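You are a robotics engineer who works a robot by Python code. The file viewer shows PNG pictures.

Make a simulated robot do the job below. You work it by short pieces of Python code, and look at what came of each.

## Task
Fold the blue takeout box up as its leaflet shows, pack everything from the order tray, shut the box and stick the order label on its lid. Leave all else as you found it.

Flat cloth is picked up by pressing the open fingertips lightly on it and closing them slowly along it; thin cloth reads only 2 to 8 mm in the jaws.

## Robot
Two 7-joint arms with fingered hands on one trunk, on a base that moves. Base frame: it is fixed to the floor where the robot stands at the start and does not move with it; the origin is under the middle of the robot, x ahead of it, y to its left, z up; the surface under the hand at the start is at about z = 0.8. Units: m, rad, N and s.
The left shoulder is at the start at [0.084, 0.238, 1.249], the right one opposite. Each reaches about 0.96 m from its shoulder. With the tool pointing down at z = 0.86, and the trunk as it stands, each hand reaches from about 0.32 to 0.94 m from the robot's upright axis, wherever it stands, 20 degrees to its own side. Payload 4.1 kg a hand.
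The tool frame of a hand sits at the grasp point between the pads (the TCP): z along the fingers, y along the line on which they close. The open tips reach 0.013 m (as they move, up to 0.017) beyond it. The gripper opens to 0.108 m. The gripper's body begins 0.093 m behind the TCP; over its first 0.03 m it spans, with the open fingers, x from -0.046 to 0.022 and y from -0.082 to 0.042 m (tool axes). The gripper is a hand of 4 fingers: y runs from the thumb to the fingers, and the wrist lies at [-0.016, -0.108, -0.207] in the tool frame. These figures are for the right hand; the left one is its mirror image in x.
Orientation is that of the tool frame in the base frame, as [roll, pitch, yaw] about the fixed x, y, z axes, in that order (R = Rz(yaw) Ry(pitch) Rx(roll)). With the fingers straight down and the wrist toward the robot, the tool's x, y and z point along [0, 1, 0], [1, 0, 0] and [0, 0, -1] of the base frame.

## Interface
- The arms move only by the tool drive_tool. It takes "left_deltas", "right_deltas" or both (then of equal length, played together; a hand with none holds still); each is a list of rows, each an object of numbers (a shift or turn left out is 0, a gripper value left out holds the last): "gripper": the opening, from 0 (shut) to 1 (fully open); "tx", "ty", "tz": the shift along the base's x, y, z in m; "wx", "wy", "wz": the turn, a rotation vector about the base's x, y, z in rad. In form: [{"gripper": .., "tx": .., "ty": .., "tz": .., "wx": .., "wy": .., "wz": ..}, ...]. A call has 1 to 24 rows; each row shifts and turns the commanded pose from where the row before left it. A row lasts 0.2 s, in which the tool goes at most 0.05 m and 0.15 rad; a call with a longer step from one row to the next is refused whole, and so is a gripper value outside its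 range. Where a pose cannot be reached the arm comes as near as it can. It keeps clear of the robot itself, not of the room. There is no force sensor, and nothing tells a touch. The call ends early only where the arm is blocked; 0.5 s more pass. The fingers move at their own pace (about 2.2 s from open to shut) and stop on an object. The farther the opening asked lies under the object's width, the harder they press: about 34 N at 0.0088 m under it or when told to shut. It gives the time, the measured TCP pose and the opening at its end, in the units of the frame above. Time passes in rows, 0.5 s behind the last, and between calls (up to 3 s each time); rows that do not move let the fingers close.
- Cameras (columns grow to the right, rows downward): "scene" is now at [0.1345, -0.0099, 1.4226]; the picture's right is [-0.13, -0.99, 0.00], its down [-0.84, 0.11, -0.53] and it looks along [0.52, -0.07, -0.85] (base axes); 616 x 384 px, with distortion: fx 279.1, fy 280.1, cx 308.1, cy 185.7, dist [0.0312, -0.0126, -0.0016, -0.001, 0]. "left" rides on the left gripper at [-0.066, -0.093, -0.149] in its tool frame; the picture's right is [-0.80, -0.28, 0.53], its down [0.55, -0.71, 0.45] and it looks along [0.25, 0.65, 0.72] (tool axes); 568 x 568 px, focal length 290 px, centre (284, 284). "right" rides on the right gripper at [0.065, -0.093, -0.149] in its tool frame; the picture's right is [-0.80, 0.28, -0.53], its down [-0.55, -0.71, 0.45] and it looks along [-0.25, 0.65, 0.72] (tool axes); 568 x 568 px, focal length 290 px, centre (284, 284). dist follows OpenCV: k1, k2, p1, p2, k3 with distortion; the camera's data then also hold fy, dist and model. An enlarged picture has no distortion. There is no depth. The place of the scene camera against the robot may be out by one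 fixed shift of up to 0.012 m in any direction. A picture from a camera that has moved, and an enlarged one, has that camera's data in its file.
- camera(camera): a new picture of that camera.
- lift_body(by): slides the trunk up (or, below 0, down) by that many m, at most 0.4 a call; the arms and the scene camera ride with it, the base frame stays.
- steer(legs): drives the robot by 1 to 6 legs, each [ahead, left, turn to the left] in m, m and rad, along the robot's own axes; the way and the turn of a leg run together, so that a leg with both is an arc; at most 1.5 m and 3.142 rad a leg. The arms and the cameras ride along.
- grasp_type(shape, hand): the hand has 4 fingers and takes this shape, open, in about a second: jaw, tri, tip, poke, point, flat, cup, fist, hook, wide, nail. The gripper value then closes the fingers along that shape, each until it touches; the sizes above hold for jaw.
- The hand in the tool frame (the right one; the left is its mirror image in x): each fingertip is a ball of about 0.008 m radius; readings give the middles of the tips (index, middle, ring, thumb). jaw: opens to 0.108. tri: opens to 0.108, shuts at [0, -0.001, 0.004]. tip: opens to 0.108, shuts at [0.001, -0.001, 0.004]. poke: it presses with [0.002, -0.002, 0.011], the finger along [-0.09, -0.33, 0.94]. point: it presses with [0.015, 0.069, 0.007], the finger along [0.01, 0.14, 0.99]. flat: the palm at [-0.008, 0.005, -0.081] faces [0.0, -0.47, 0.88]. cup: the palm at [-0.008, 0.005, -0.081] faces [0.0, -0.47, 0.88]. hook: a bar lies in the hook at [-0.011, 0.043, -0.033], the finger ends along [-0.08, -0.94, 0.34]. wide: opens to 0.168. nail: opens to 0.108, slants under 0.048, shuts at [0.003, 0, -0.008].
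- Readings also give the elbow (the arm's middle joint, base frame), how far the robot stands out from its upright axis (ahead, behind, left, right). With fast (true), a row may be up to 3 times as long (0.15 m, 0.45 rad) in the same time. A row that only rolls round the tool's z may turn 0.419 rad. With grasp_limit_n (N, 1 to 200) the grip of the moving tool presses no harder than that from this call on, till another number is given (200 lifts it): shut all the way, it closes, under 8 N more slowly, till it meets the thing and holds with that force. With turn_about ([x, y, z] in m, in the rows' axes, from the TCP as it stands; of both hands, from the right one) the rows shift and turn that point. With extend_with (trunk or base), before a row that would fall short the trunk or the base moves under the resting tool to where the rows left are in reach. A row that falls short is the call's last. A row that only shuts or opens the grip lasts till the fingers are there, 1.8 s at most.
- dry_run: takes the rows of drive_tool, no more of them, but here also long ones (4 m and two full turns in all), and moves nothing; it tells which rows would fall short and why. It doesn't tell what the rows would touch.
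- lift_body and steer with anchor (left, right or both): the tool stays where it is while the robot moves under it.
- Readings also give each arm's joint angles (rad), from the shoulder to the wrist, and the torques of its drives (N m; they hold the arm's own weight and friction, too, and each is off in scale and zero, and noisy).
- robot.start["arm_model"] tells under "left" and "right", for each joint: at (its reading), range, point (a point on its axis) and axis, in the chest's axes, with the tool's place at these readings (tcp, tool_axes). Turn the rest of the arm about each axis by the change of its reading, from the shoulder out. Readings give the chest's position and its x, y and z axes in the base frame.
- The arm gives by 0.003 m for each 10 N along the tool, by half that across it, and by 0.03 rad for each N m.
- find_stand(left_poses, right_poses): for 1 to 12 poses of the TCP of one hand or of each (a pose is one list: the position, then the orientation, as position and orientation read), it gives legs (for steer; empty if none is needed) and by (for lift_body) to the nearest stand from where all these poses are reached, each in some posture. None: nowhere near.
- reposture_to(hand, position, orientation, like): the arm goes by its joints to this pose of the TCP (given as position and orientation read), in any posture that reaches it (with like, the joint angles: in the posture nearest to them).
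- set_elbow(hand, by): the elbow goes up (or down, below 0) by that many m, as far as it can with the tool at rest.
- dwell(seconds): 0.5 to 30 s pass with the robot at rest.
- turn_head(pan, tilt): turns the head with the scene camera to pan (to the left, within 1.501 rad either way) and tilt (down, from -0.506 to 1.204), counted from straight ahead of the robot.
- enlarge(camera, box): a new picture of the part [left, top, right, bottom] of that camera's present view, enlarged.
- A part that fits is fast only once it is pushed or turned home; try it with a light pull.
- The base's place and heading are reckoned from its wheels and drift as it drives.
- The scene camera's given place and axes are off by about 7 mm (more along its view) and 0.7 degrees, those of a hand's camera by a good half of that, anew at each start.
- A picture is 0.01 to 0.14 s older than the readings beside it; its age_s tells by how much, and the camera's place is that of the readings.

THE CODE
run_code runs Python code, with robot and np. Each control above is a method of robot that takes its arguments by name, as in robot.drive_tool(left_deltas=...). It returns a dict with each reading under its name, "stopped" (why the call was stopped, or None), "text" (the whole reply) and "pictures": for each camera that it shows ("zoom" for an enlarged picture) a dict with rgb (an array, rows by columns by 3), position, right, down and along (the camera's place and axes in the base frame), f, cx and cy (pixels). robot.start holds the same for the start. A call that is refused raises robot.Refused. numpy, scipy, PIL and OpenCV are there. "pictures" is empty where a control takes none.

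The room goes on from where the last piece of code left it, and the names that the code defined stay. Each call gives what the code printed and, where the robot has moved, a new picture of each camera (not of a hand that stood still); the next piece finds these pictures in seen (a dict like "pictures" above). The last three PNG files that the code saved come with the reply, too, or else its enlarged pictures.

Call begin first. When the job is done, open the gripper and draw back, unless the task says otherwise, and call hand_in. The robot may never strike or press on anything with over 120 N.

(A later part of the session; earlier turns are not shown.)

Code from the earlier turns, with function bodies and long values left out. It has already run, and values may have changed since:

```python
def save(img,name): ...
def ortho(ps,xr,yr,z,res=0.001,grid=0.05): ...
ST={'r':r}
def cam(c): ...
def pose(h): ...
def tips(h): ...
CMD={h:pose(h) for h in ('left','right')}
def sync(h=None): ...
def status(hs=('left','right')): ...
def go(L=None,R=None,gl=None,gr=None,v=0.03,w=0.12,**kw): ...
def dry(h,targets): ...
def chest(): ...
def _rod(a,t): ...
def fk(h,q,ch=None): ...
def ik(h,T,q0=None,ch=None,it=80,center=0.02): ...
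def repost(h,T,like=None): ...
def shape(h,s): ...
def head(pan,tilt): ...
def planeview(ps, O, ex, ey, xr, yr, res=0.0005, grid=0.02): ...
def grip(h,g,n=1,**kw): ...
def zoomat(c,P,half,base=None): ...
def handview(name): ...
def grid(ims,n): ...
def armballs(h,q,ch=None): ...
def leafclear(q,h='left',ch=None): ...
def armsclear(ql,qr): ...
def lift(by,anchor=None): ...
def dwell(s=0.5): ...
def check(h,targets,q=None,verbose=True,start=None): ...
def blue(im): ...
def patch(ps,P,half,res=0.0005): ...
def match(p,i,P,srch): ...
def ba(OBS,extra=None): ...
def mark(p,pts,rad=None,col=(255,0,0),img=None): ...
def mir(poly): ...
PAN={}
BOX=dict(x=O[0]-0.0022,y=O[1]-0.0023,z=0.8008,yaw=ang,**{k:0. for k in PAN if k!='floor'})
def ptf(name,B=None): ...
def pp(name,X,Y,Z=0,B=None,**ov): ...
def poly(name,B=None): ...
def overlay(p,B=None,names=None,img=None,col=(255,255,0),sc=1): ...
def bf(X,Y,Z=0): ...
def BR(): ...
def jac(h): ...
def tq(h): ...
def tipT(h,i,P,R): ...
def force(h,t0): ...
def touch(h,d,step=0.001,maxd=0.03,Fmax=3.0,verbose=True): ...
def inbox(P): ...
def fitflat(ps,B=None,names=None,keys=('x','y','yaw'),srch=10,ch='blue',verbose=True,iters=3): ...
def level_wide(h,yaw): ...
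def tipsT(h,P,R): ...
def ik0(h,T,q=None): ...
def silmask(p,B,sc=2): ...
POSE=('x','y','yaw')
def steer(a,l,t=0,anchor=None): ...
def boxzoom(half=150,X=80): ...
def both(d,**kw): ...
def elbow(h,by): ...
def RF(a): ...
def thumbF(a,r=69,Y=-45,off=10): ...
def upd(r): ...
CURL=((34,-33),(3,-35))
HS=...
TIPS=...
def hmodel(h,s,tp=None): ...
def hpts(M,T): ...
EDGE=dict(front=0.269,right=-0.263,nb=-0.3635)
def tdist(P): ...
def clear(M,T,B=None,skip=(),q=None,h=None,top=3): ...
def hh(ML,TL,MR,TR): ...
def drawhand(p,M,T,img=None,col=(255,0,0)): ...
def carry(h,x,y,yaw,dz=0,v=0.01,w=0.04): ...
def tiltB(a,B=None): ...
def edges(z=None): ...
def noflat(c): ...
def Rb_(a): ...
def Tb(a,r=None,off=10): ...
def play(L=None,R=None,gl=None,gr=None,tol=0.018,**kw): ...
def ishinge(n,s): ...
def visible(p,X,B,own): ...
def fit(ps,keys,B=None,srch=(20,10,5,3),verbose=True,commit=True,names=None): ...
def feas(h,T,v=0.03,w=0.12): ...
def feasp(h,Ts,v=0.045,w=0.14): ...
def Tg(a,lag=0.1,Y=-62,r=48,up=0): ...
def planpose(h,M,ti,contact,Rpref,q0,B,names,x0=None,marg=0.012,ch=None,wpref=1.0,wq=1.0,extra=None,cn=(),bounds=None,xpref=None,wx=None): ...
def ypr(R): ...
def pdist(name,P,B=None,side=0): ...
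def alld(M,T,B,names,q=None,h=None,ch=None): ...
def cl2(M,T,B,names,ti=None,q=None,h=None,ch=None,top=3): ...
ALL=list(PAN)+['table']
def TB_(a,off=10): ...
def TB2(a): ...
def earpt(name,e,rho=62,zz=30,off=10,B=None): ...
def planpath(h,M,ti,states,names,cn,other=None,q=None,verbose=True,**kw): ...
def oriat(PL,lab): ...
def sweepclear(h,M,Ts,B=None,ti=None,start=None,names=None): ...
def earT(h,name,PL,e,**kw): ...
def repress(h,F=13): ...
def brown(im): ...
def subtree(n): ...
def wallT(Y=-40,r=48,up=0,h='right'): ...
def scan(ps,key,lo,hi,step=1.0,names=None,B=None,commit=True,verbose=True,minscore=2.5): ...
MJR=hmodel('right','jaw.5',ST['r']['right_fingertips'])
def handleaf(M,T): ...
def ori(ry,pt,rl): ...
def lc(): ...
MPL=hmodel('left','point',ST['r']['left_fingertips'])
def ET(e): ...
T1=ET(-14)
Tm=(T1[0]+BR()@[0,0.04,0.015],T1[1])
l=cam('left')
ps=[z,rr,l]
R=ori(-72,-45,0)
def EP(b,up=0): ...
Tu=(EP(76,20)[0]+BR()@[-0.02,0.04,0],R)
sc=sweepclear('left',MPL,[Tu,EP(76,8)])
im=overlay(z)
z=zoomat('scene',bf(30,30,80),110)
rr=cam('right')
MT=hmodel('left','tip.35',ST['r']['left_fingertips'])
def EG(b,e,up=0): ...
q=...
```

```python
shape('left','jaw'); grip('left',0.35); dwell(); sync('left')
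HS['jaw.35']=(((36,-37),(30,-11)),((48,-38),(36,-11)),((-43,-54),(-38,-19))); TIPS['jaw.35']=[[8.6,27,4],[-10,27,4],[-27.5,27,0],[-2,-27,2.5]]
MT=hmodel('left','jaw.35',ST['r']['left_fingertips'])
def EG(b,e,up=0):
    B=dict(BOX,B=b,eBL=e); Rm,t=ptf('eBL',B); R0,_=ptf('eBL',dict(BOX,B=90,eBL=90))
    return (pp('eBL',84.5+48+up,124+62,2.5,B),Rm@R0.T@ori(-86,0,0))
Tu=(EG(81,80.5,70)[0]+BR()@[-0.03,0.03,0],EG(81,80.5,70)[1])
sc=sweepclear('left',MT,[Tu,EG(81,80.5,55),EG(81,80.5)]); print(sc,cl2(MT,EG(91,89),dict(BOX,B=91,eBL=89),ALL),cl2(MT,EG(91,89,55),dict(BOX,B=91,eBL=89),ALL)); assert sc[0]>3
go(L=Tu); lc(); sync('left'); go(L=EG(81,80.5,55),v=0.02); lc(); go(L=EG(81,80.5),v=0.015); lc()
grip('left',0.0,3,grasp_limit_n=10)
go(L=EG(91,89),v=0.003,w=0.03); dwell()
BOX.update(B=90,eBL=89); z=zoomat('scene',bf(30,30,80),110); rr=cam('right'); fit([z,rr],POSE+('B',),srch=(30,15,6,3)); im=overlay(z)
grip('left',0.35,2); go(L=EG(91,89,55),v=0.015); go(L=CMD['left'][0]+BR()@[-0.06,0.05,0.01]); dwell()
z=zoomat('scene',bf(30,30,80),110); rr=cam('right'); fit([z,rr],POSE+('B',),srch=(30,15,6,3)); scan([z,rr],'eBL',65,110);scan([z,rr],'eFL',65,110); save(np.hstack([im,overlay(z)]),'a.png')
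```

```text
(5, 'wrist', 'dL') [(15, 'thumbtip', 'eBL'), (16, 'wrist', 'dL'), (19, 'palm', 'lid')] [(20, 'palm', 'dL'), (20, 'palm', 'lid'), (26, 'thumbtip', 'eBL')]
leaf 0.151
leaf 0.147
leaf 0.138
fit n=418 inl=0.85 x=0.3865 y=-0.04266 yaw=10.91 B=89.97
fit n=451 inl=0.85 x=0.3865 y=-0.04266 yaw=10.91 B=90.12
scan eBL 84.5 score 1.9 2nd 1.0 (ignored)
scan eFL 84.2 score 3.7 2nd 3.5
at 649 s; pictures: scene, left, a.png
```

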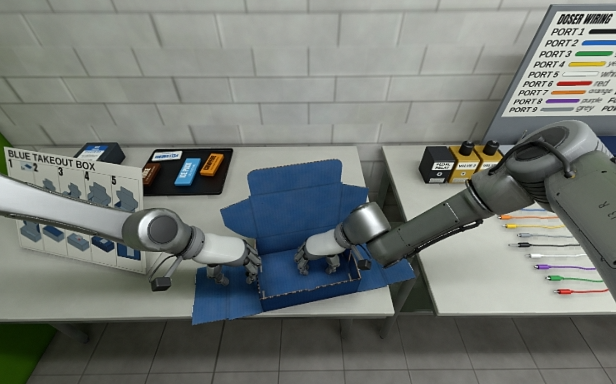

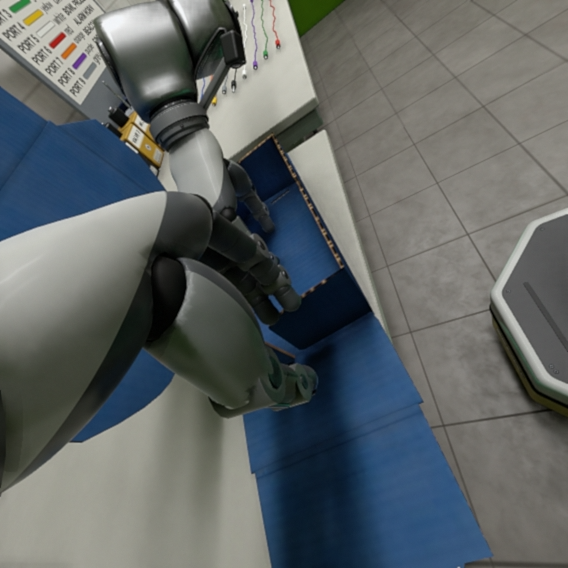

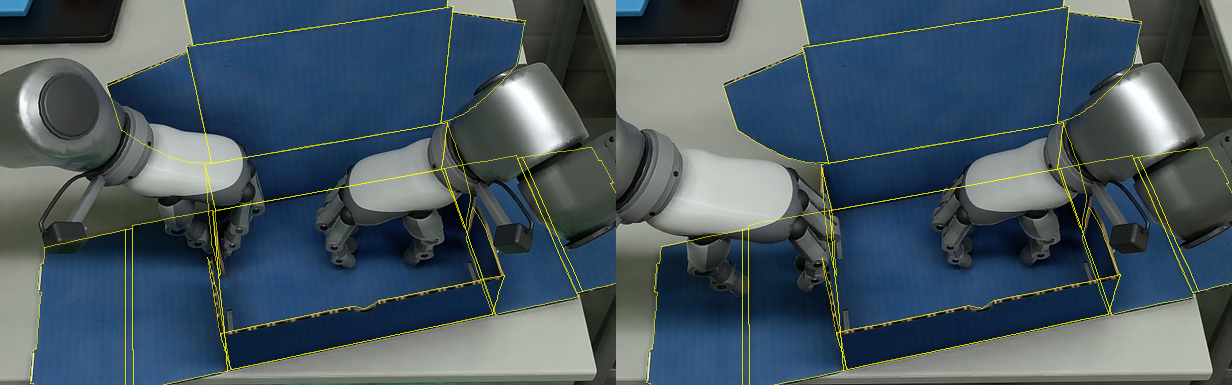

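```python
BOX.update(eBL=87,eFL=85)
go(L=(bf(20,275,130),ori(-25,-8,0))); lc(); shape('left','poke'); dwell(); sync('left'); MKL=hmodel('left','poke',ST['r']['left_fingertips'])
R=ori(-15,-8,0); T1=tipT('left',0,bf(93,255,16),R)
print(sweepclear('left',MKL,[(T1[0]+[0,0,0.06],R),T1])); check('left',[(T1[0]+[0,0,0.06],R),T1])
go(L=(T1[0]+[0,0,0.06],R)); lc(); go(L=T1,v=0.02); lc()
go(R=CMD['right'][0]+[0,0,0.003])
print(touch('left',[0,0,-1],step=0.0015,Fmax=4,verbose=False),inbox(tips('left')[0]))
go(L=CMD['left'][0]+BR()@[-0.042,0,0],v=0.005); go(L=CMD['left'][0]+[0.005,0,0.05]); dwell()
BOX['yaw']+=5
z=zoomat('scene',bf(10,40,60),130); rr=cam('right'); l=cam('left'); fit([z,rr,l],POSE+('B',),srch=(30,15,6,3)); save(np.hstack([overlay(z),ortho(z,(0.2,0.585),(-0.4,0.3),0.8005,res=0.001)[:385]]),'a.png'); print(pp('IL',-78,297),pp('IR',-78,-297))
```

```text
leaf 0.158
(9, 'idxtip', 'table')
left [0.428 0.227 0.879] q [ 1.01  1.14 -1.89  1.93 -0.12 -0.83  2.02] ep,er,leaf,arms [0.    0.    0.109 0.188] elb [0.17 0.49 1.27]
left [0.428 0.227 0.819] q [ 0.84  1.05 -1.77  1.77 -0.2  -0.79  2.  ] ep,er,leaf,arms [0.    0.    0.109 0.173] elb [0.15 0.48 1.21]
leaf 0.112
leaf 0.11
True [ 91.6666 255.0906   7.0621]
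fit n=630 inl=0.84 x=0.3783 y=-0.04818 yaw=16.41 B=88.78
[0.2195 0.2147 0.8008] [ 0.3873 -0.3551  0.8008]
at 663 s; pictures: scene, left, a.png
```

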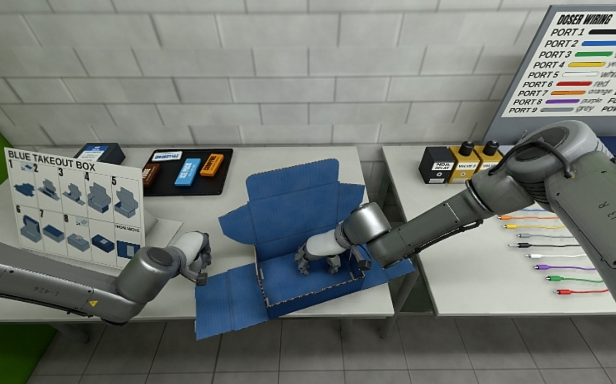

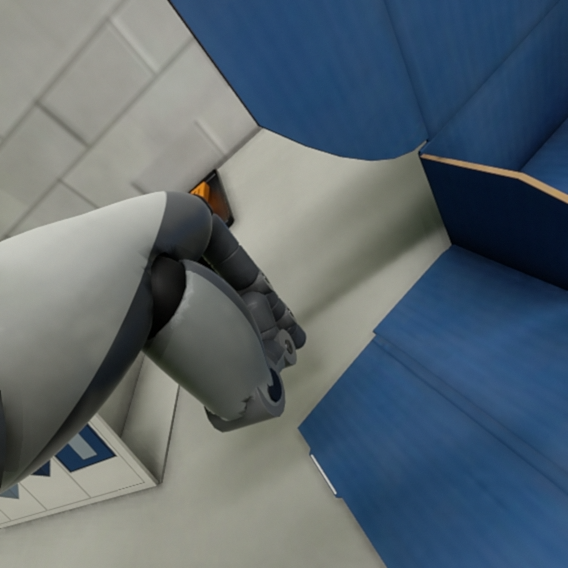

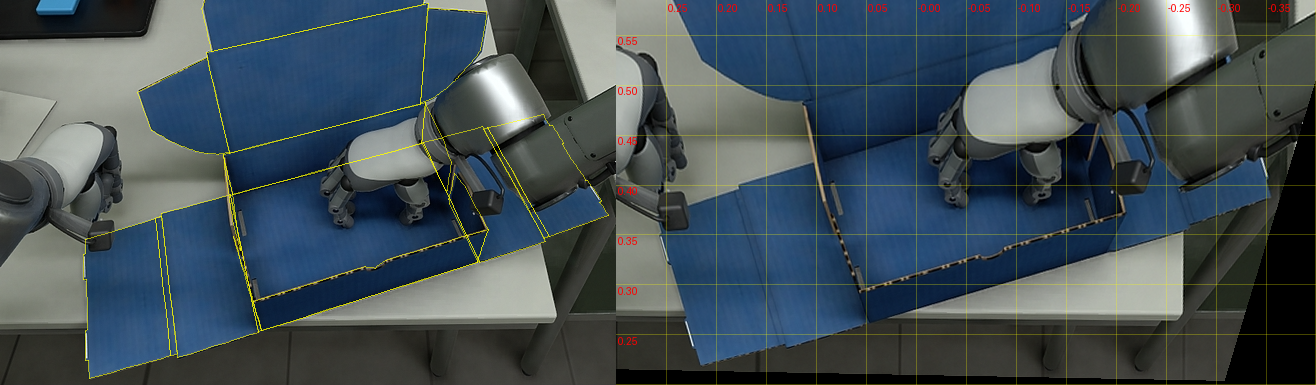

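```python
repress('right')
go(L=(bf(-60,300,90),ori(-85,-25,0))); lc(); shape('left','nail'); grip('left',0.32,2); dwell(); sync('left')
MNL=hmodel('left','nail',ST['r']['left_fingertips']); MJR=hmodel('right','jaw.5',ST['r']['right_fingertips'])
def sidestate(n,s,extra=0):
    m=min(s,16.6+0.21*(s-16.6)); return dict(BOX,**{'S'+n:s,'sp'+n:0.47*m+extra,'I'+n:0.43*m+extra})
def hookT(n,s,X,extra=0,l=68,off=10):
    h='left' if n=='L' else 'right'; sg=1 if n=='L' else -1; B=sidestate(n,s,extra)
    return tipT(h,3,pp('I'+n,X,sg*(216.8+l),-off,B),ori(-sg*88,np.interp(s+2*extra,[0,70,100,170],[-30,-12,-10,-25]),0))
q=np.array(ST['r']['left_joint angles'])
for s in (0,10,30,50,70,90):
    T=hookT('L',s,-62); q,ep,er,P=ik0('left',T,q); print(s,np.round(q,1),cl2(MNL,T,sidestate('L',s),ALL,3,q,'left',top=3),hh(MNL,T,MJR,pose('right'))[0],round(leafclear(q),3))
T1=hookT('L',0,-62,off=13); T0=hookT('L',0,-62,l=100,off=13); print(sweepclear('left',MNL,[(T0[0]+[0,0,0.05],T0[1]),T0,T1]))
```

```text
press True [ -0.6   1.2 -14.1] [10.4 11.  14.8 11.3]
leaf 0.223
0 [-0.1  0.8 -0.6  1.5 -0.9  0.8  1.2] [(6, 'idxtip', 'IL'), (14, 'idxtip', 'table'), (19, 'idxtip', 'spL')] 211 0.166
10 [-0.1  0.9 -0.6  1.7 -0.9  0.7  1.3] [(10, 'th2', 'IL'), (32, 'thumbtip', 'table'), (33, 'idxtip', 'spL')] 207 0.185
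30 [ 0.1  1.1 -0.7  1.9 -1.1  0.5  1.7] [(17, 'ring2', 'IL'), (53, 'idxtip', 'spL'), (58, 'idxtip', 'SL')] 187 0.217
50 [ 0.4  1.2 -1.   2.  -1.4  0.4  2.2] [(13, 'ring2', 'IL'), (67, 'idxtip', 'eFL'), (68, 'idxtip', 'spL')] 153 0.247
70 [ 0.7  1.1 -1.1  2.  -1.7  0.5  2.7] [(11, 'ring2', 'IL'), (69, 'th2', 'spL'), (75, 'th2', 'SL')] 115 0.277
90 [ 0.8  0.9 -1.1  2.  -1.9  0.6  2.9] [(14, 'ring2', 'IL'), (59, 'th2', 'spL'), (66, 'th2', 'SL')] 76 0.275
(3, 'idxtip', 'IL')
at 677 s; pictures: scene, left
```

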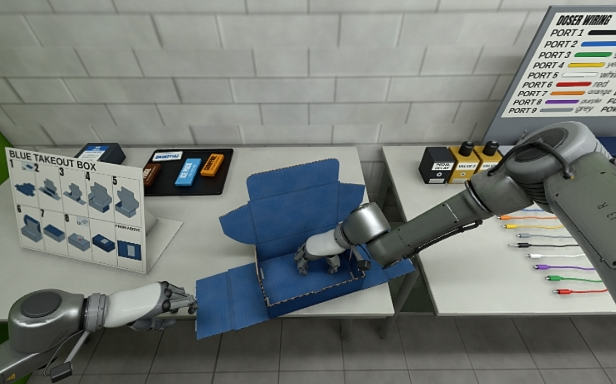

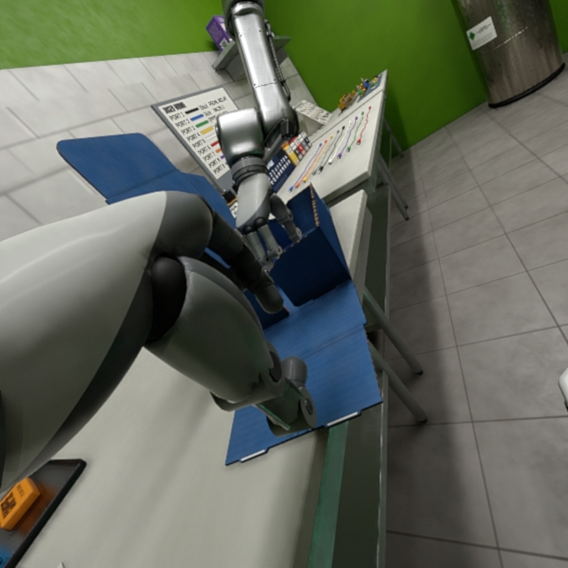

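```python
go(L=(T0[0]+[0,0,0.05],T0[1])); sync('left'); go(L=T0,v=0.015); go(L=T1,v=0.01); status(['left'])
play(L=[hookT('L',s,-62) for s in np.arange(0,60.1,3)]); dwell(); status(['left'])
BOX.update(sidestate('L',60)); z=zoomat('scene',bf(0,80,70),110); rr=cam('right'); l=cam('left'); fit([z,rr,l],POSE+('SL','IL','B','F')); save(np.hstack([overlay(z),overlay(rr)[:385]]),'a.png')
```

```text
left p [0.2437 0.1798 0.7929] err [-2.  -1.8 -0.1] rot [0.3 0.  0.1] gap 0.0346 elb [-0.09  0.47  1.06] q [-0.093, 0.846, -0.611, 1.531, -0.873, 0.757, 1.178]
left p [0.2705 0.0887 0.9425] err [-2.6 -0.2 -1.1] rot [ 0.2 -0.1  0.3] gap 0.0357 elb [0.07 0.52 1.19] q [0.511, 1.162, -1.018, 2.03, -1.614, 0.468, 2.519]
fit n=752 inl=0.85 x=0.3789 y=-0.0487 yaw=16.54 SL=63.94 IL=3.172 B=87.89 F=87.42
at 686 s; pictures: scene, left, a.png
```

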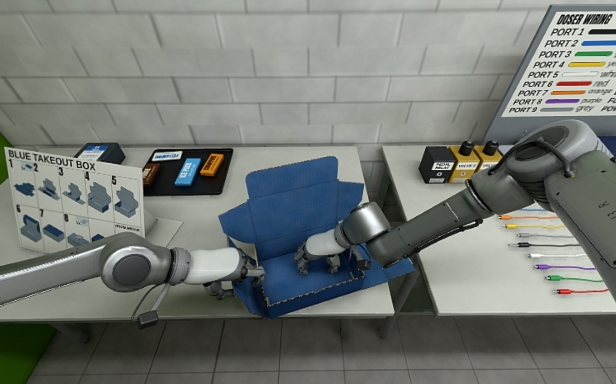

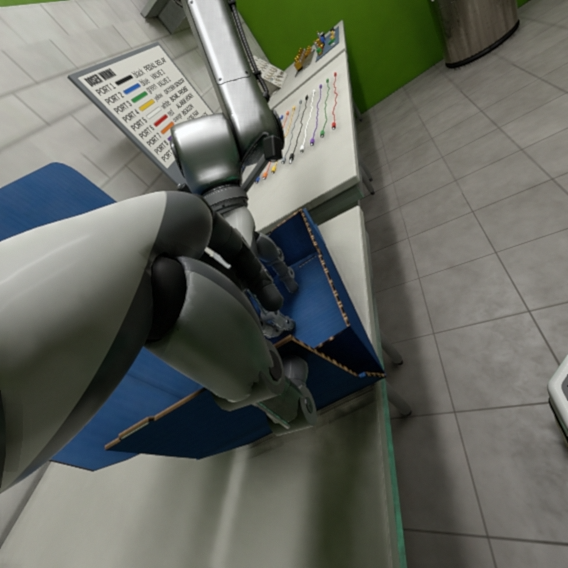

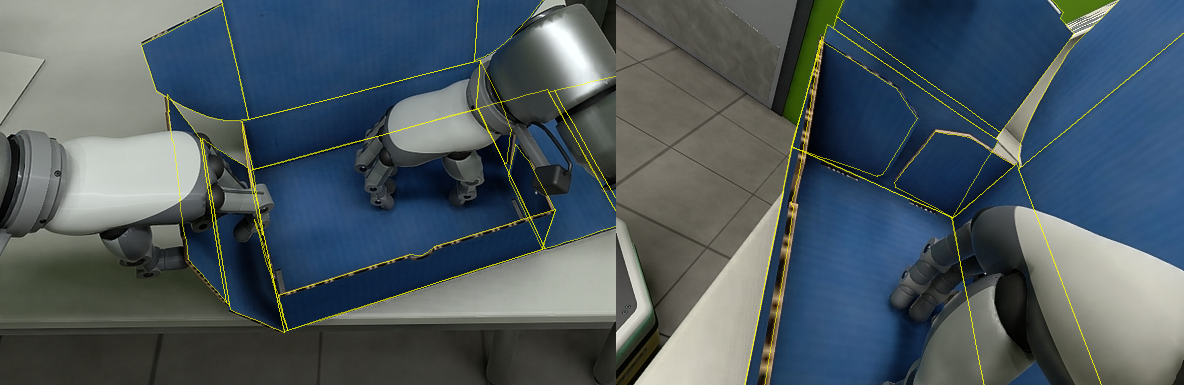

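```python
play(L=[hookT('L',s,-62) for s in np.arange(63,88.1,2.5)]); dwell(); status(['left'])
BOX.update(SL=89,spL=15,IL=12); z=zoomat('scene',bf(0,80,70),110); rr=cam('right'); l=cam('left'); fit([z,rr,l],POSE+('SL','spL','IL','B','F')); im=np.hstack([overlay(z),overlay(rr)[:385]])
play(L=[hookT('L',s,-62) for s in np.arange(84,39,-4)]); go(L=CMD['left'][0]+BR()@[0,0.01,0.05],v=0.015); dwell()
BOX.update(SL=58,spL=1,IL=1); z=zoomat('scene',bf(0,80,70),110); rr=cam('right'); l=cam('left'); fit([z,rr,l],POSE+('SL','IL','B','F'),srch=(30,15,6,3))
for k in ('eFL','eBL'): scan([z,rr],k,70,110)
save(np.vstack([im,np.hstack([overlay(z),overlay(rr)[:385]])]),'a.png')
```

```text
left p [0.2958 0.0106 0.9506] err [-0.9  0.5 -1.5] rot [ 0.  -0.1  0.3] gap 0.0348 elb [0.15 0.47 1.16] q [0.688, 0.946, -1.023, 2.005, -1.93, 0.677, 2.937]
fit n=692 inl=0.88 x=0.3787 y=-0.04826 yaw=16.43 SL=89.7 spL=51.76(?4) IL=-27.3(?4) B=87.79 F=87.42
fit n=799 inl=0.83 x=0.3792 y=-0.04861 yaw=16.53 SL=51.81 IL=4.991 B=87.92 F=87.35
scan eFL 87.5 score 8.5 2nd 0.4 
scan eBL 86.5 score 8.3 2nd 1.3
at 694 s; pictures: scene, left, a.png
```

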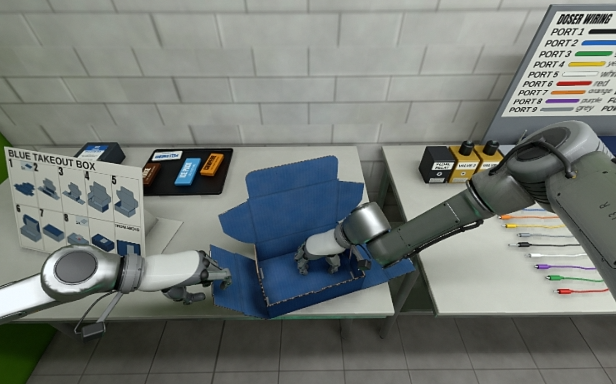

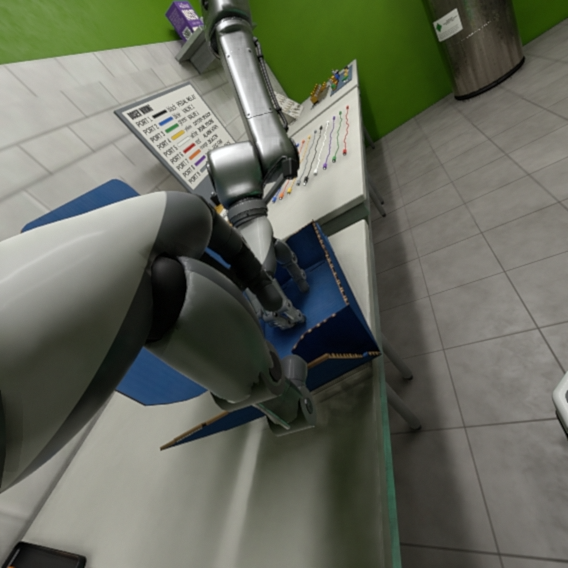

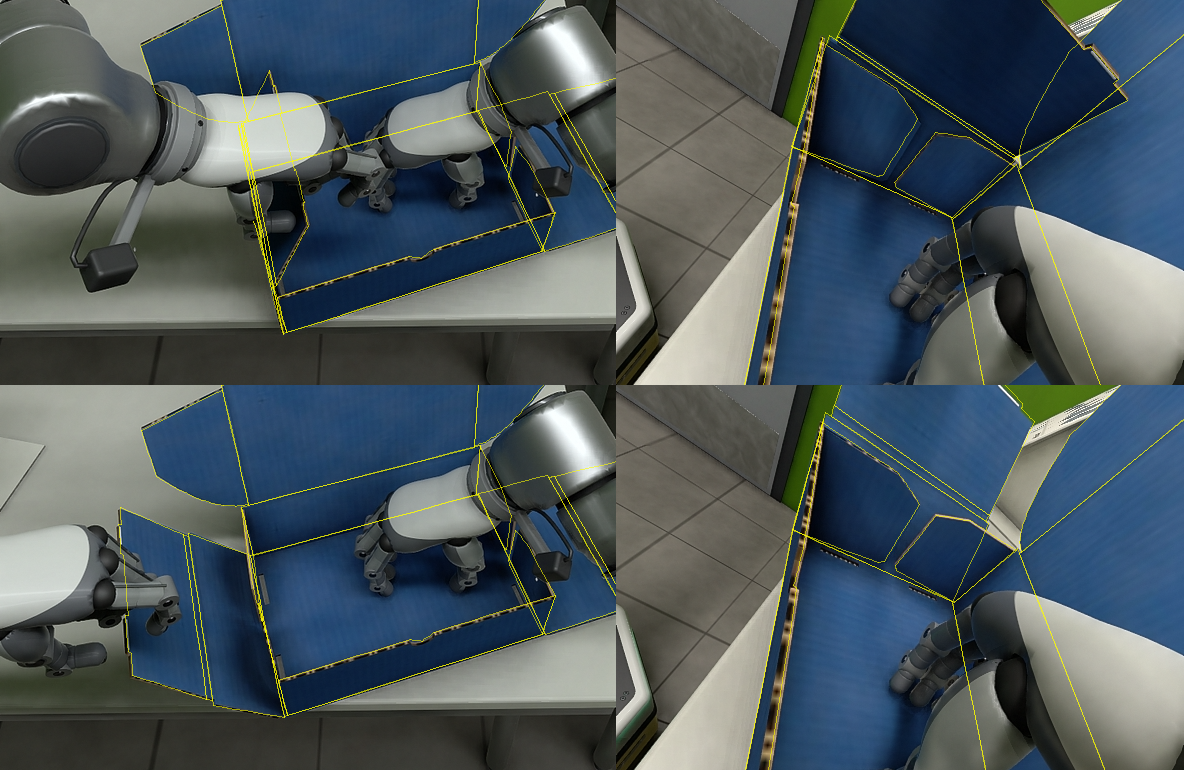

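```python
BOX.update(spL=2.5,IL=2.5)
go(L=CMD['left'][0]+[-0.03,0.03,0.08],R=CMD['right'][0]+BR()@[-0.01,0,0.125],v=0.025); lc()
steer(-0.07,0); grip('right',0.35); dwell(); sync()
def look(keys=POSE,half=130,at=(10,0,60),cams=('left','right'),srch=(20,10,5,3),**kw):
    dwell(); ps=[zoomat('scene',bf(*at),half)]+[cam(c) for c in cams]; fit(ps,keys,srch=srch,**kw); ST['ps']=ps; return ps
def show(*extra):
    ims=[overlay(ST['ps'][0])]+[e for e in extra]; save(np.hstack(ims),'a.png')
look(POSE+('B',)); MJ5=hmodel('right','jaw.35')
print(sweepclear('right',MJ5,[wallT(Y=-30,up=90),wallT(Y=-30)]))
go(R=wallT(Y=-30,up=90)); sync('right'); go(R=wallT(Y=-30,up=90)); go(R=wallT(Y=-30),v=0.02)
grip('right',0.0,3,grasp_limit_n=12); look(POSE+('B',))
carry('right',0.372,-0.012,0); look(POSE+('B',)); 
grip('right',0.35,2); go(R=CMD['right'][0]+[0,0,0.09],v=0.02); go(R=(bf(-60,-230,150),ori(70,-15,0)))
ps=look(POSE+('B','SL'),srch=(30,15,6,3)); scan(ps,'F',75,100,0.5)
for k in ('eFL','eBL','eFR','eBR'): scan(ps,k,70,110)
show(ortho(ps[0],(0.2,0.585),(-0.42,0.1),0.8005,res=0.001)[:385])
```

```text
leaf 0.309
base [-0.2276 -0.0406] -0.002
fit n=921 inl=0.71 x=0.3784 y=-0.04913 yaw=16.46 B=87.27
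(15, 'thumbtip', 'F')
fit n=760 inl=0.77 x=0.3804 y=-0.04994 yaw=15.34 B=87.24
fit n=799 inl=0.86 x=0.3732 y=-0.01446 yaw=-1.659 B=86.91
fit n=1156 inl=0.83 x=0.3724 y=-0.01459 yaw=-1.594 B=87.66 SL=52.46
scan F 86.3 score 10.1 2nd 0.4 
scan eFL 79.5 score 2.0 2nd 1.1 (ignored)
scan eBL 86.0 score 6.9 2nd 1.9 
scan eFR 88.9 score 1.8 2nd 1.4 (ignored)
scan eBR 87.9 score 1.7 2nd 0.8 (ignored)
at 716 s; pictures: scene, right, left, a.png
```

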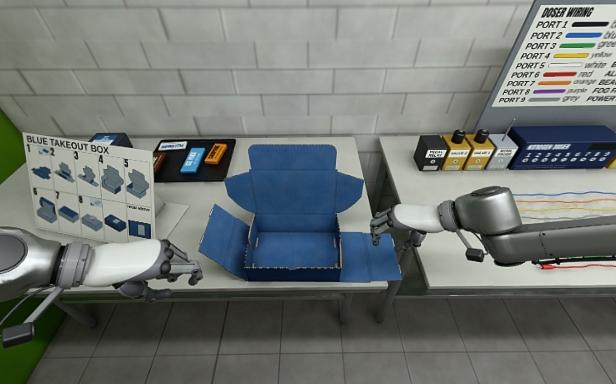

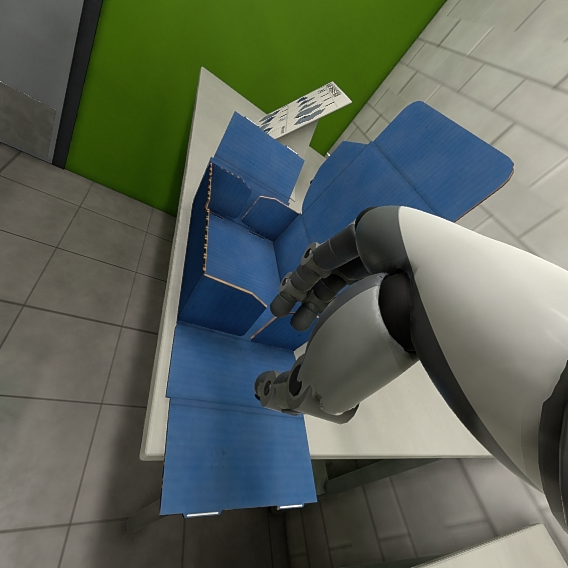

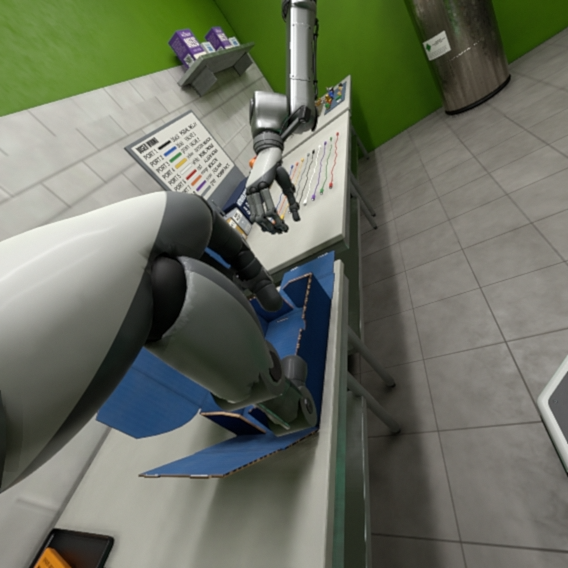

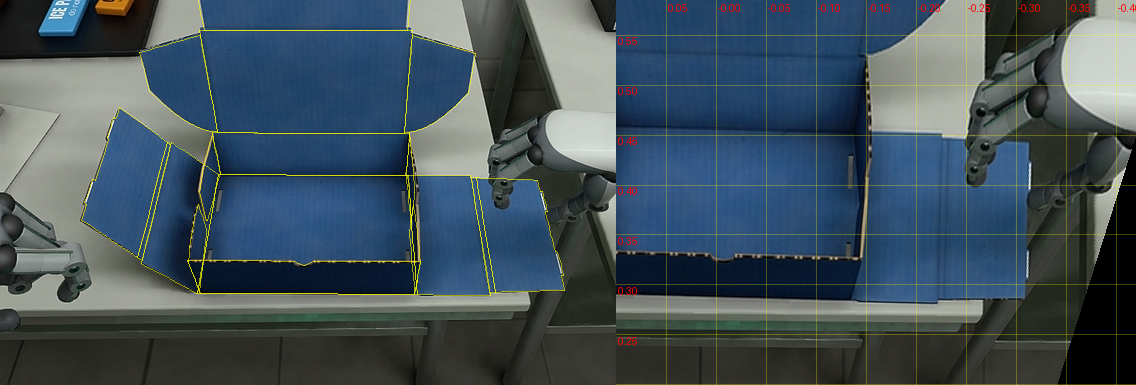

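```python
EDGE.update(front=0.266,right=-0.266,nb=-0.374)
shape('left','jaw'); grip('left',0.5); shape('right','nail'); grip('right',0.32,2)
go(L=CMD['left'][0]+[0,0,0.04]); steer(0.07,0.01); dwell(); sync(); look(POSE+('B',))
MJ=hmodel('left','jaw.5',ST['r']['left_fingertips']); MN=hmodel('right','nail',ST['r']['right_fingertips'])
RH=ori(-72,0,0); Ts=[(bf(-25,55,200),RH),(bf(-12,50,120),RH),(bf(-12,50,25),RH)]; sc=sweepclear('left',MJ,Ts,names=[n for n in PAN if n!='floor']); print(sc); assert sc[0]>5
go(L=Ts[0]); lc(); sync('left'); go(L=Ts[1]); go(L=bf(-12,50,22),v=0.025); lc(); t0=tq('left'); print(touch('left',[0,0,-1],step=0.0015,Fmax=13,verbose=False),force('left',t0))
def sidestate(n,s,extra=0):
    m=min(s,16.6+0.21*(s-16.6)); return dict(BOX,**{'S'+n:s,'sp'+n:0.37*m+extra,'I'+n:0.33*m+extra})
q=np.array(ST['r']['right_joint angles'])
for s,x in ((0,0),(30,0),(60,0),(90,0),(90,15),(90,30),(90,40)):
    T=hookT('R',s,-5,x); q,ep,er,P=ik0('right',T,q); print(s,x,np.round(q,1),cl2(MN,T,sidestate('R',s,x),ALL,3,q,'right',top=3),hh(MN,T,MJ,pose('left')))
T1=hookT('R',0,-5,off=13); T0=hookT('R',0,-5,l=94,off=13); print(sweepclear('right',MN,[(T0[0]+[0,0,0.05],T0[1]),T0,T1]))
```

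```text
base [-0.1551 -0.0315] -0.011
fit n=1191 inl=0.79 x=0.3737 y=-0.01465 yaw=-1.64 B=87.99
(20, 'th1', 'eFL')
leaf 0.26
leaf 0.203
True [ -0.1796  -0.4189 -14.2845]
0 0 [ 0.7  1.  -1.7  1.2  0.1  0.9  0.6] [(6, 'idxtip', 'IR'), (7, 'idxtip', 'table'), (19, 'idxtip', 'spR')] (218, 'idx2', 'mid1')
30 0 [ 0.9  1.1 -1.7  1.6 -0.   0.6  0.9] [(17, 'th2', 'IR'), (50, 'idxtip', 'spR'), (55, 'idxtip', 'SR')] (197, 'idx2', 'mid1')
60 0 [ 1.2  1.1 -1.9  1.8 -0.2  0.4  1.1] [(13, 'ring2', 'IR'), (59, 'ring1', 'dR'), (63, 'ring1', 'lid')] (144, 'idx2', 'idx1')
90 0 [ 1.4  0.9 -2.   1.8 -0.2  0.2  1.3] [(14, 'ring2', 'IR'), (58, 'palm', 'lid'), (58, 'palm', 'tuck')] (75, 'idx2', 'palm')
90 15 [ 1.3  0.9 -1.9  1.8 -0.2  0.2  1.3] [(18, 'th2', 'IR'), (47, 'th2', 'spR'), (54, 'th2', 'SR')] (43, 'idx2', 'palm')
90 30 [ 1.1  0.8 -1.7  1.7 -0.2  0.3  1.2] [(3, 'th2', 'IR'), (34, 'th2', 'spR'), (40, 'th2', 'SR')] (13, 'idx2', 'palm')
90 40 [ 0.9  0.8 -1.7  1.6 -0.2  0.3  1.1] [(-8, 'th2', 'IR'), (27, 'th2', 'spR'), (34, 'th2', 'SR')] (0, 'idx2', 'idx1')
(3, 'idxtip', 'IR')
at 736 s; pictures: scene, right, left, 1309_zoom.png
```

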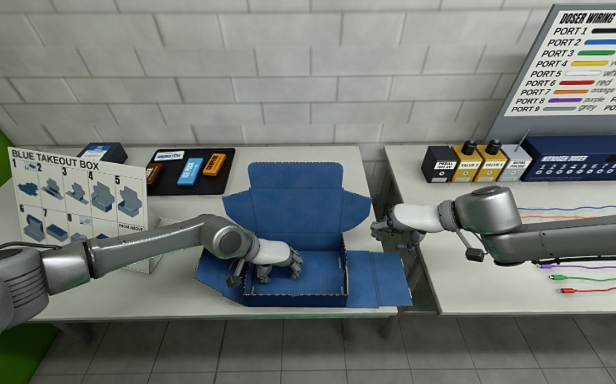

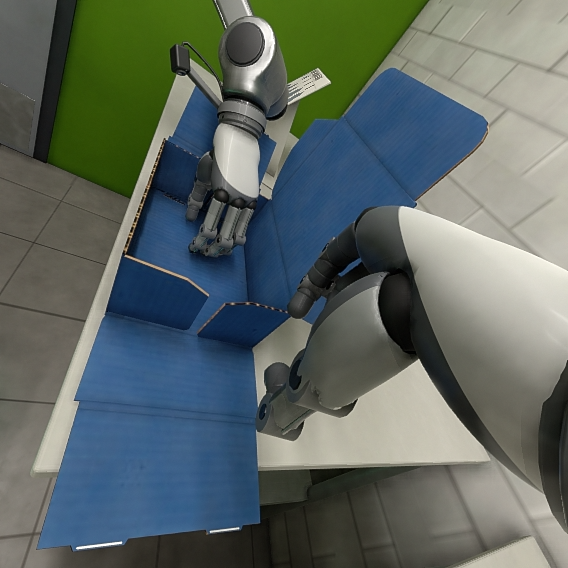

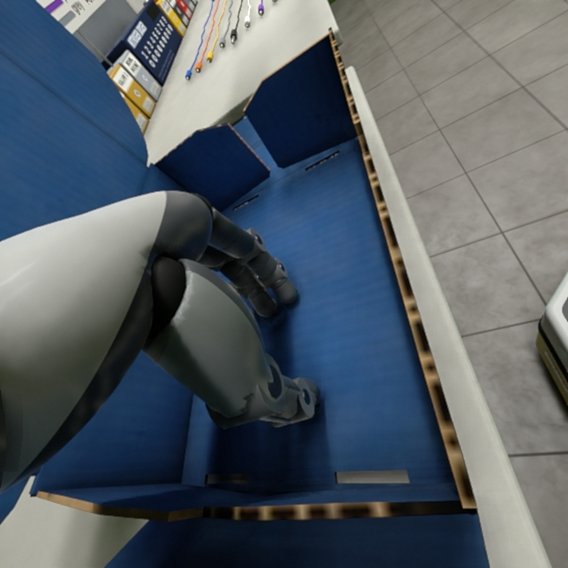

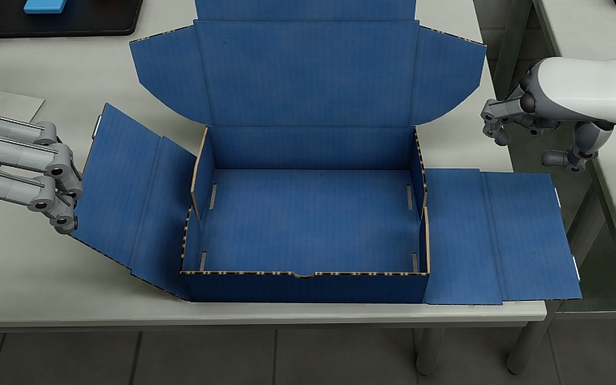

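```python
go(R=(T0[0]+[0,0,0.06],T0[1])); sync('right'); go(R=(T0[0]+[0,0,0.06],T0[1])); go(R=T0,v=0.012); go(R=T1,v=0.008); status(['right'])
play(R=[hookT('R',s,-5) for s in np.arange(0,90.1,3)]+[hookT('R',90,-5,x) for x in np.arange(2.5,20.1,2.5)]); status(['right'])
BOX.update(sidestate('R',90,20)); ps=look(POSE+('SR','IR','B'),half=110,at=(0,-60,70)); im=np.hstack([overlay(ps[0]),overlay(ps[1])[:385]])
play(R=[hookT('R',90,-5,x) for x in np.arange(16,9,-3)]+[hookT('R',s,-5,np.interp(s,[60,90],[3,8])) for s in np.arange(86,51,-4)]); go(R=CMD['right'][0]+BR()@[0,-0.005,0.05],v=0.015); go(R=CMD['right'][0]+BR()@[0,-0.07,0.0])
BOX.update(SR=56,spR=12,IR=12); ps=look(POSE+('SR','IR','B'),half=110,at=(0,-80,70),srch=(30,15,6,3))
for k in ('eFR','eBR'): scan(ps,k,70,110)
save(np.vstack([im,np.hstack([overlay(ps[0]),overlay(ps[1])[:385]])]),'a.png')
```

```text
right p [ 0.3607 -0.2742  0.7936] err [-0.4 -1.8  0.4] rot [-0.   0.2  0.3] gap 0.0356 elb [ 0.14 -0.54  1.16] q [0.749, 0.949, -1.726, 1.189, 0.119, 0.93, 0.614]
right p [ 0.3664 -0.0569  0.9291] err [-1.  -2.1 -0.2] rot [-0.   0.4 -0.1] gap 0.0329 elb [ 0.24 -0.48  1.27] q [1.204, 0.866, -1.869, 1.754, -0.124, 0.199, 1.216]
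fit n=502 inl=0.76 x=0.3738 y=-0.01179 yaw=-1.696 SR=88.54 IR=34.78 B=86.92
fit n=596 inl=0.79 x=0.3733 y=-0.01412 yaw=-1.614 SR=63.09 IR=223.1 B=87.08
scan eFR 89.5 score 4.9 2nd 1.9 
scan eBR 88.0 score 4.0 2nd 0.7
at 757 s; pictures: scene, right, left, a.png
```

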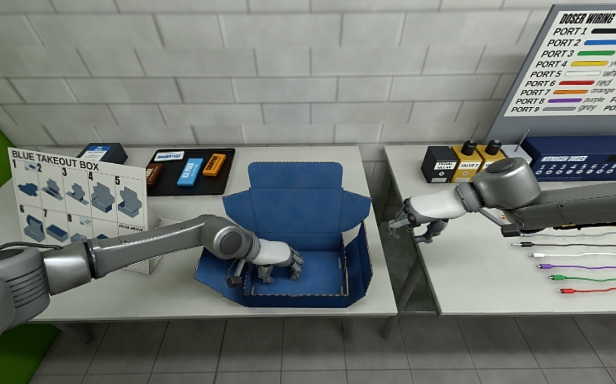

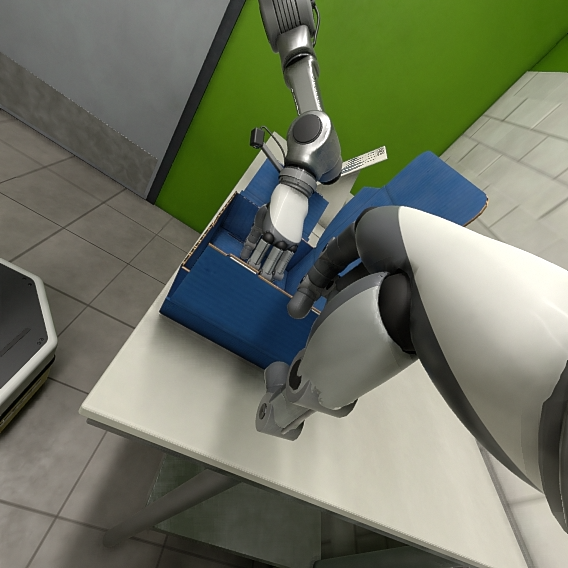

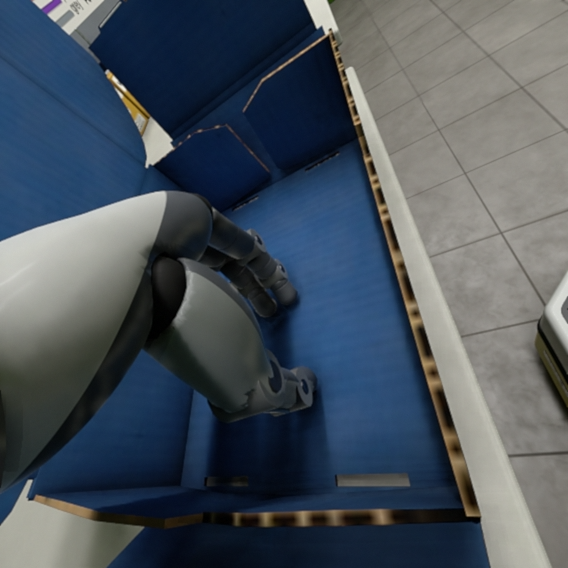

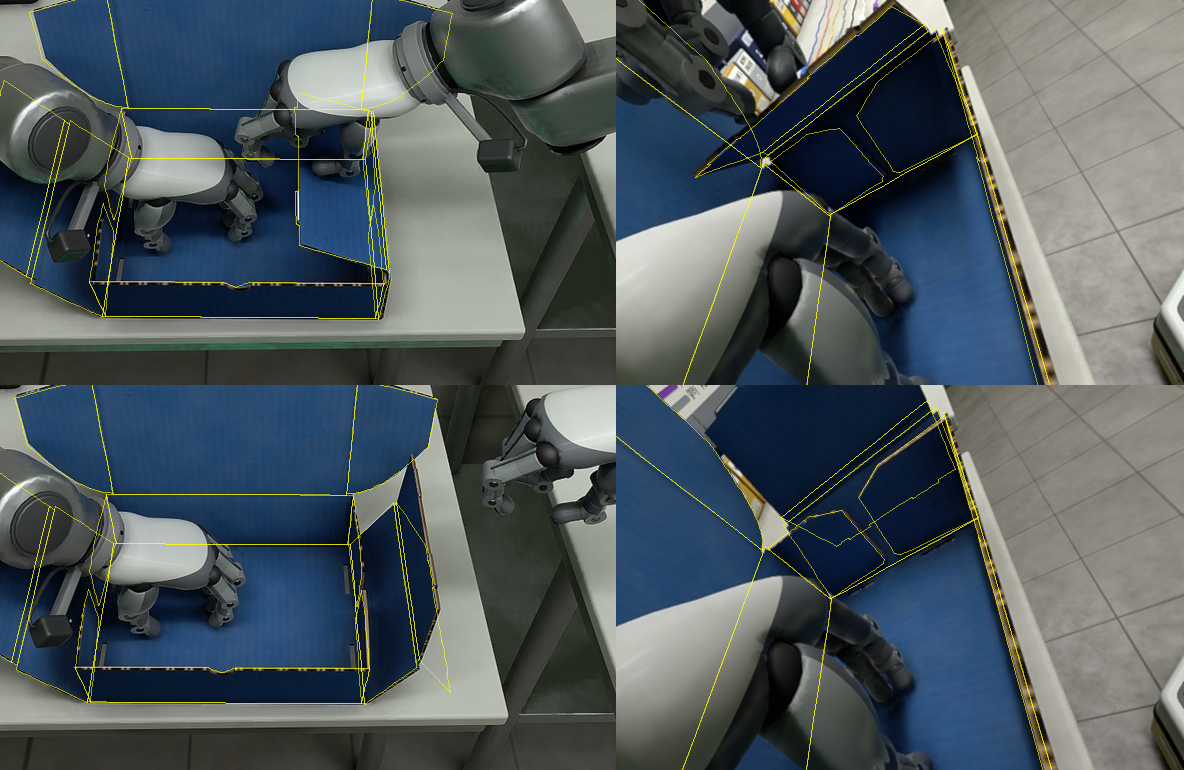

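```python
BOX.update(spR=12,IR=12); scan(ps,'IR',-10,40)
def jawmodel(h,gap):
    y=gap/2+8; t=np.array([0,38,54,108.]); 
    def ip(k,i): return tuple(np.interp(gap,t,[HS[s][k][i][c] for s in ('jaw0','jaw.35','jaw.5','jaw1')]) for c in (0,1))
    HS['tmp']=tuple((ip(k,0),ip(k,1)) for k in range(3)); TIPS['tmp']=[[8.7,y,4],[-10,y,4],[-27.5,y,0],[1-gap*0.075,-y,2.5]]
    return hmodel(h,'tmp')
def rollstate(n,s,phi): return dict(BOX,**{'S'+n:s,'sp'+n:phi/2,'I'+n:phi/2})
def rollT(n,s,phi,gap=None,X=-8,l=55,pitch=None,dz=0):
    sg=1 if n=='L' else -1; B=rollstate(n,s,phi)
    Pf=pp('I'+n,X,sg*(216.8+l),-9.6,B)
    pt=np.interp(phi,[20,60,90,120,150,180],[48,42,25,9,0,0]) if pitch is None else pitch
    if gap is None:
        dY=126.7+9.8-sg*inbox(Pf)[1]; gap=min(dY/np.cos(np.radians(pt))-16,62)
    R=ori(-sg*90,-pt,0)
    return (Pf-R@np.array([0,(gap/2+8)/1000,0.004])+[0,0,dz/1000],R),gap,B
q=np.array(ST['r']['right_joint angles'])
for s,phi in ((60,24),(75,24),(90,24),(90,45),(90,60),(90,75),(90,90),(90,105),(90,120),(90,135),(90,150),(90,165),(90,180)):
    T,gap,B=rollT('R',s,phi,gap=62 if phi<60 else None); M=jawmodel('right',gap); q,ep,er,P=ik0('right',T,q)
    print(s,phi,round(gap,1),np.round(inbox(hpts(M,T)[3])),np.round(q,1),cl2(M,T,B,ALL,None,q,'right',top=4),hh(M,T,MJ,pose('left'))[0],cl2(MJ,pose('left'),B,['IR'])[0][0])
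```

```text
scan IR 12.4 score 17.9 2nd 5.9 
60 24 62 [  -4. -240.   76.] [ 0.8  1.  -1.6  1.4  0.2  1.1  0.6] [(0, 'idxtip', 'IR'), (47, 'idxtip', 'spR'), (54, 'idxtip', 'SR'), (66, 'ring2', 'dR')] 184 163
75 24 62 [  -4. -203.   87.] [ 0.8  1.  -1.6  1.5  0.2  1.   0.6] [(0, 'idxtip', 'IR'), (45, 'thumbtip', 'spR'), (46, 'thumbtip', 'SR'), (62, 'idxtip', 'eFR')] 151 143
90 24 62 [  -4. -166.   88.] [ 0.8  1.  -1.6  1.5  0.2  0.9  0.6] [(0, 'idxtip', 'IR'), (30, 'thumbtip', 'SR'), (30, 'thumbtip', 'spR'), (36, 'thumbtip', 'eBR')] 115 112
90 45 62 [  -4. -149.   82.] [ 0.8  0.9 -1.6  1.5  0.2  0.8  0.6] [(0, 'idxtip', 'IR'), (13, 'thumbtip', 'SR'), (13, 'thumbtip', 'spR'), (19, 'thumbtip', 'eFR')] 93 82
90 60 59.2 [  -5. -138.   76.] [ 0.8  0.9 -1.6  1.5  0.2  0.7  0.6] [(0, 'idxtip', 'IR'), (1, 'thumbtip', 'SR'), (4, 'thumbtip', 'spR'), (6, 'thumbtip', 'eFR')] 80 63
90 75 61.2 [  -4. -137.   71.] [ 0.9  0.9 -1.7  1.6  0.2  0.6  0.7] [(0, 'idxtip', 'IR'), (1, 'thumbtip', 'SR'), (5, 'thumbtip', 'eFR'), (8, 'thumbtip', 'eBR')] 69 49
90 90 60.6 [  -4. -137.   67.] [ 1.   0.9 -1.8  1.6  0.1  0.4  0.8] [(0, 'idxtip', 'IR'), (1, 'thumbtip', 'SR'), (4, 'thumbtip', 'eFR'), (8, 'thumbtip', 'eBR')] 62 41
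90 105 57.8 [  -5. -137.   62.] [ 1.1  0.9 -1.9  1.7  0.1  0.3  0.9] [(0, 'idxtip', 'IR'), (1, 'thumbtip', 'SR'), (4, 'thumbtip', 'eFR'), (8, 'thumbtip', 'eBR')] 56 34
90 120 52.7 [  -5. -137.   58.] [ 1.2  0.9 -2.   1.7  0.   0.2  1. ] [(0, 'midtip', 'IR'), (0, 'thumbtip', 'SR'), (4, 'thumbtip', 'eFR'), (8, 'thumbtip', 'eBR')] 51 40
90 135 45.7 [  -6. -137.   51.] [ 1.3  0.8 -2.1  1.7  0.   0.2  1.1] [(0, 'idxtip', 'IR'), (0, 'thumbtip', 'SR'), (3, 'thumbtip', 'eFR'), (8, 'thumbtip', 'eBR')] 51 57
90 150 35.9 [  -6. -136.   44.] [ 1.4  0.8 -2.2  1.7  0.   0.1  1.1] [(0, 'midtip', 'IR'), (0, 'thumbtip', 'SR'), (3, 'thumbtip', 'eFR'), (8, 'thumbtip', 'eBR')] 51 77
90 165 23.8 [  -7. -136.   35.] [ 1.3  0.8 -2.2  1.7  0.   0.2  1.1] [(0, 'idxtip', 'IR'), (0, 'thumbtip', 'SR'), (3, 'thumbtip', 'eFR'), (9, 'thumbtip', 'eBR')] 58 97
90 180 9.9 [  -8. -137.   30.] [ 1.3  0.8 -2.2  1.6  0.   0.2  1.1] [(0, 'midtip', 'IR'), (0, 'thumbtip', 'SR'), (3, 'thumbtip', 'eFR'), (8, 'ringtip', 'eBR')] 69 109
at 757 s; pictures: none, as the robot has not moved
```

```python
shape('right','jaw'); grip('right',62/108,1,grasp_limit_n=20); dwell(); sync('right')
T1=rollT('R',62,24,gap=62)[0]; T0=(T1[0]+BR()@[0,-0.02,0.0],T1[1]); M=jawmodel('right',62); sc=sweepclear('right',M,[T0]); print(sc); assert sc[0]>3
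go(R=T0,v=0.02); sync('right'); go(R=T0); 
def rollplay(n,phis,g0):
    h='left' if n=='L' else 'right'; P=[];G=[]; cur=g0
    for phi in phis:
        T,gap,B=rollT(n,90,phi,gap=62 if phi<60 else None)
        if gap<cur-3.6: cur=gap
        T=rollT(n,90,phi,gap=cur)[0]; P.append(T); G.append(cur/108)
    if h=='right': play(R=P,gr=G)
    else: play(L=P,gl=G)
    return cur
play(R=[rollT('R',s,24,gap=62)[0] for s in np.arange(60,90.1,2.5)])
g=rollplay('R',np.arange(27,120.1,3),62); status(['right'])
BOX.update(rollstate('R',90,120)); ps=look(POSE+('B',),half=90,at=(0,-70,60)); scan(ps,'IR',30,90); save(np.hstack([overlay(ps[0]),zoomat('left',bf(0,-100,40),130)['rgb'][90:475]]),'a.png'); print(inbox(tips('right')))
```

```text
(23, 'idxtip', 'IR')
right p [ 0.3636 -0.1177  0.8677] err [ 1.2 -0.   0.8] rot [ 0.2  0.1 -0.2] gap 0.0556 elb [ 0.24 -0.48  1.28] q [1.244, 0.864, -2.054, 1.716, 0.091, 0.206, 0.951]
fit n=443 inl=0.63 x=0.3729 y=-0.01398 yaw=-1.57 B=87.08
scan IR 66.1 score 1.6 2nd 1.5 (ignored)
[[ -15.1632  -68.511    69.2072]
 [   3.3339  -68.2762   67.4921]
 [  22.1417  -69.1962   72.2754]
 [  -3.4226 -137.8926   58.9614]]
at 773 s; pictures: scene, right, a.png
```

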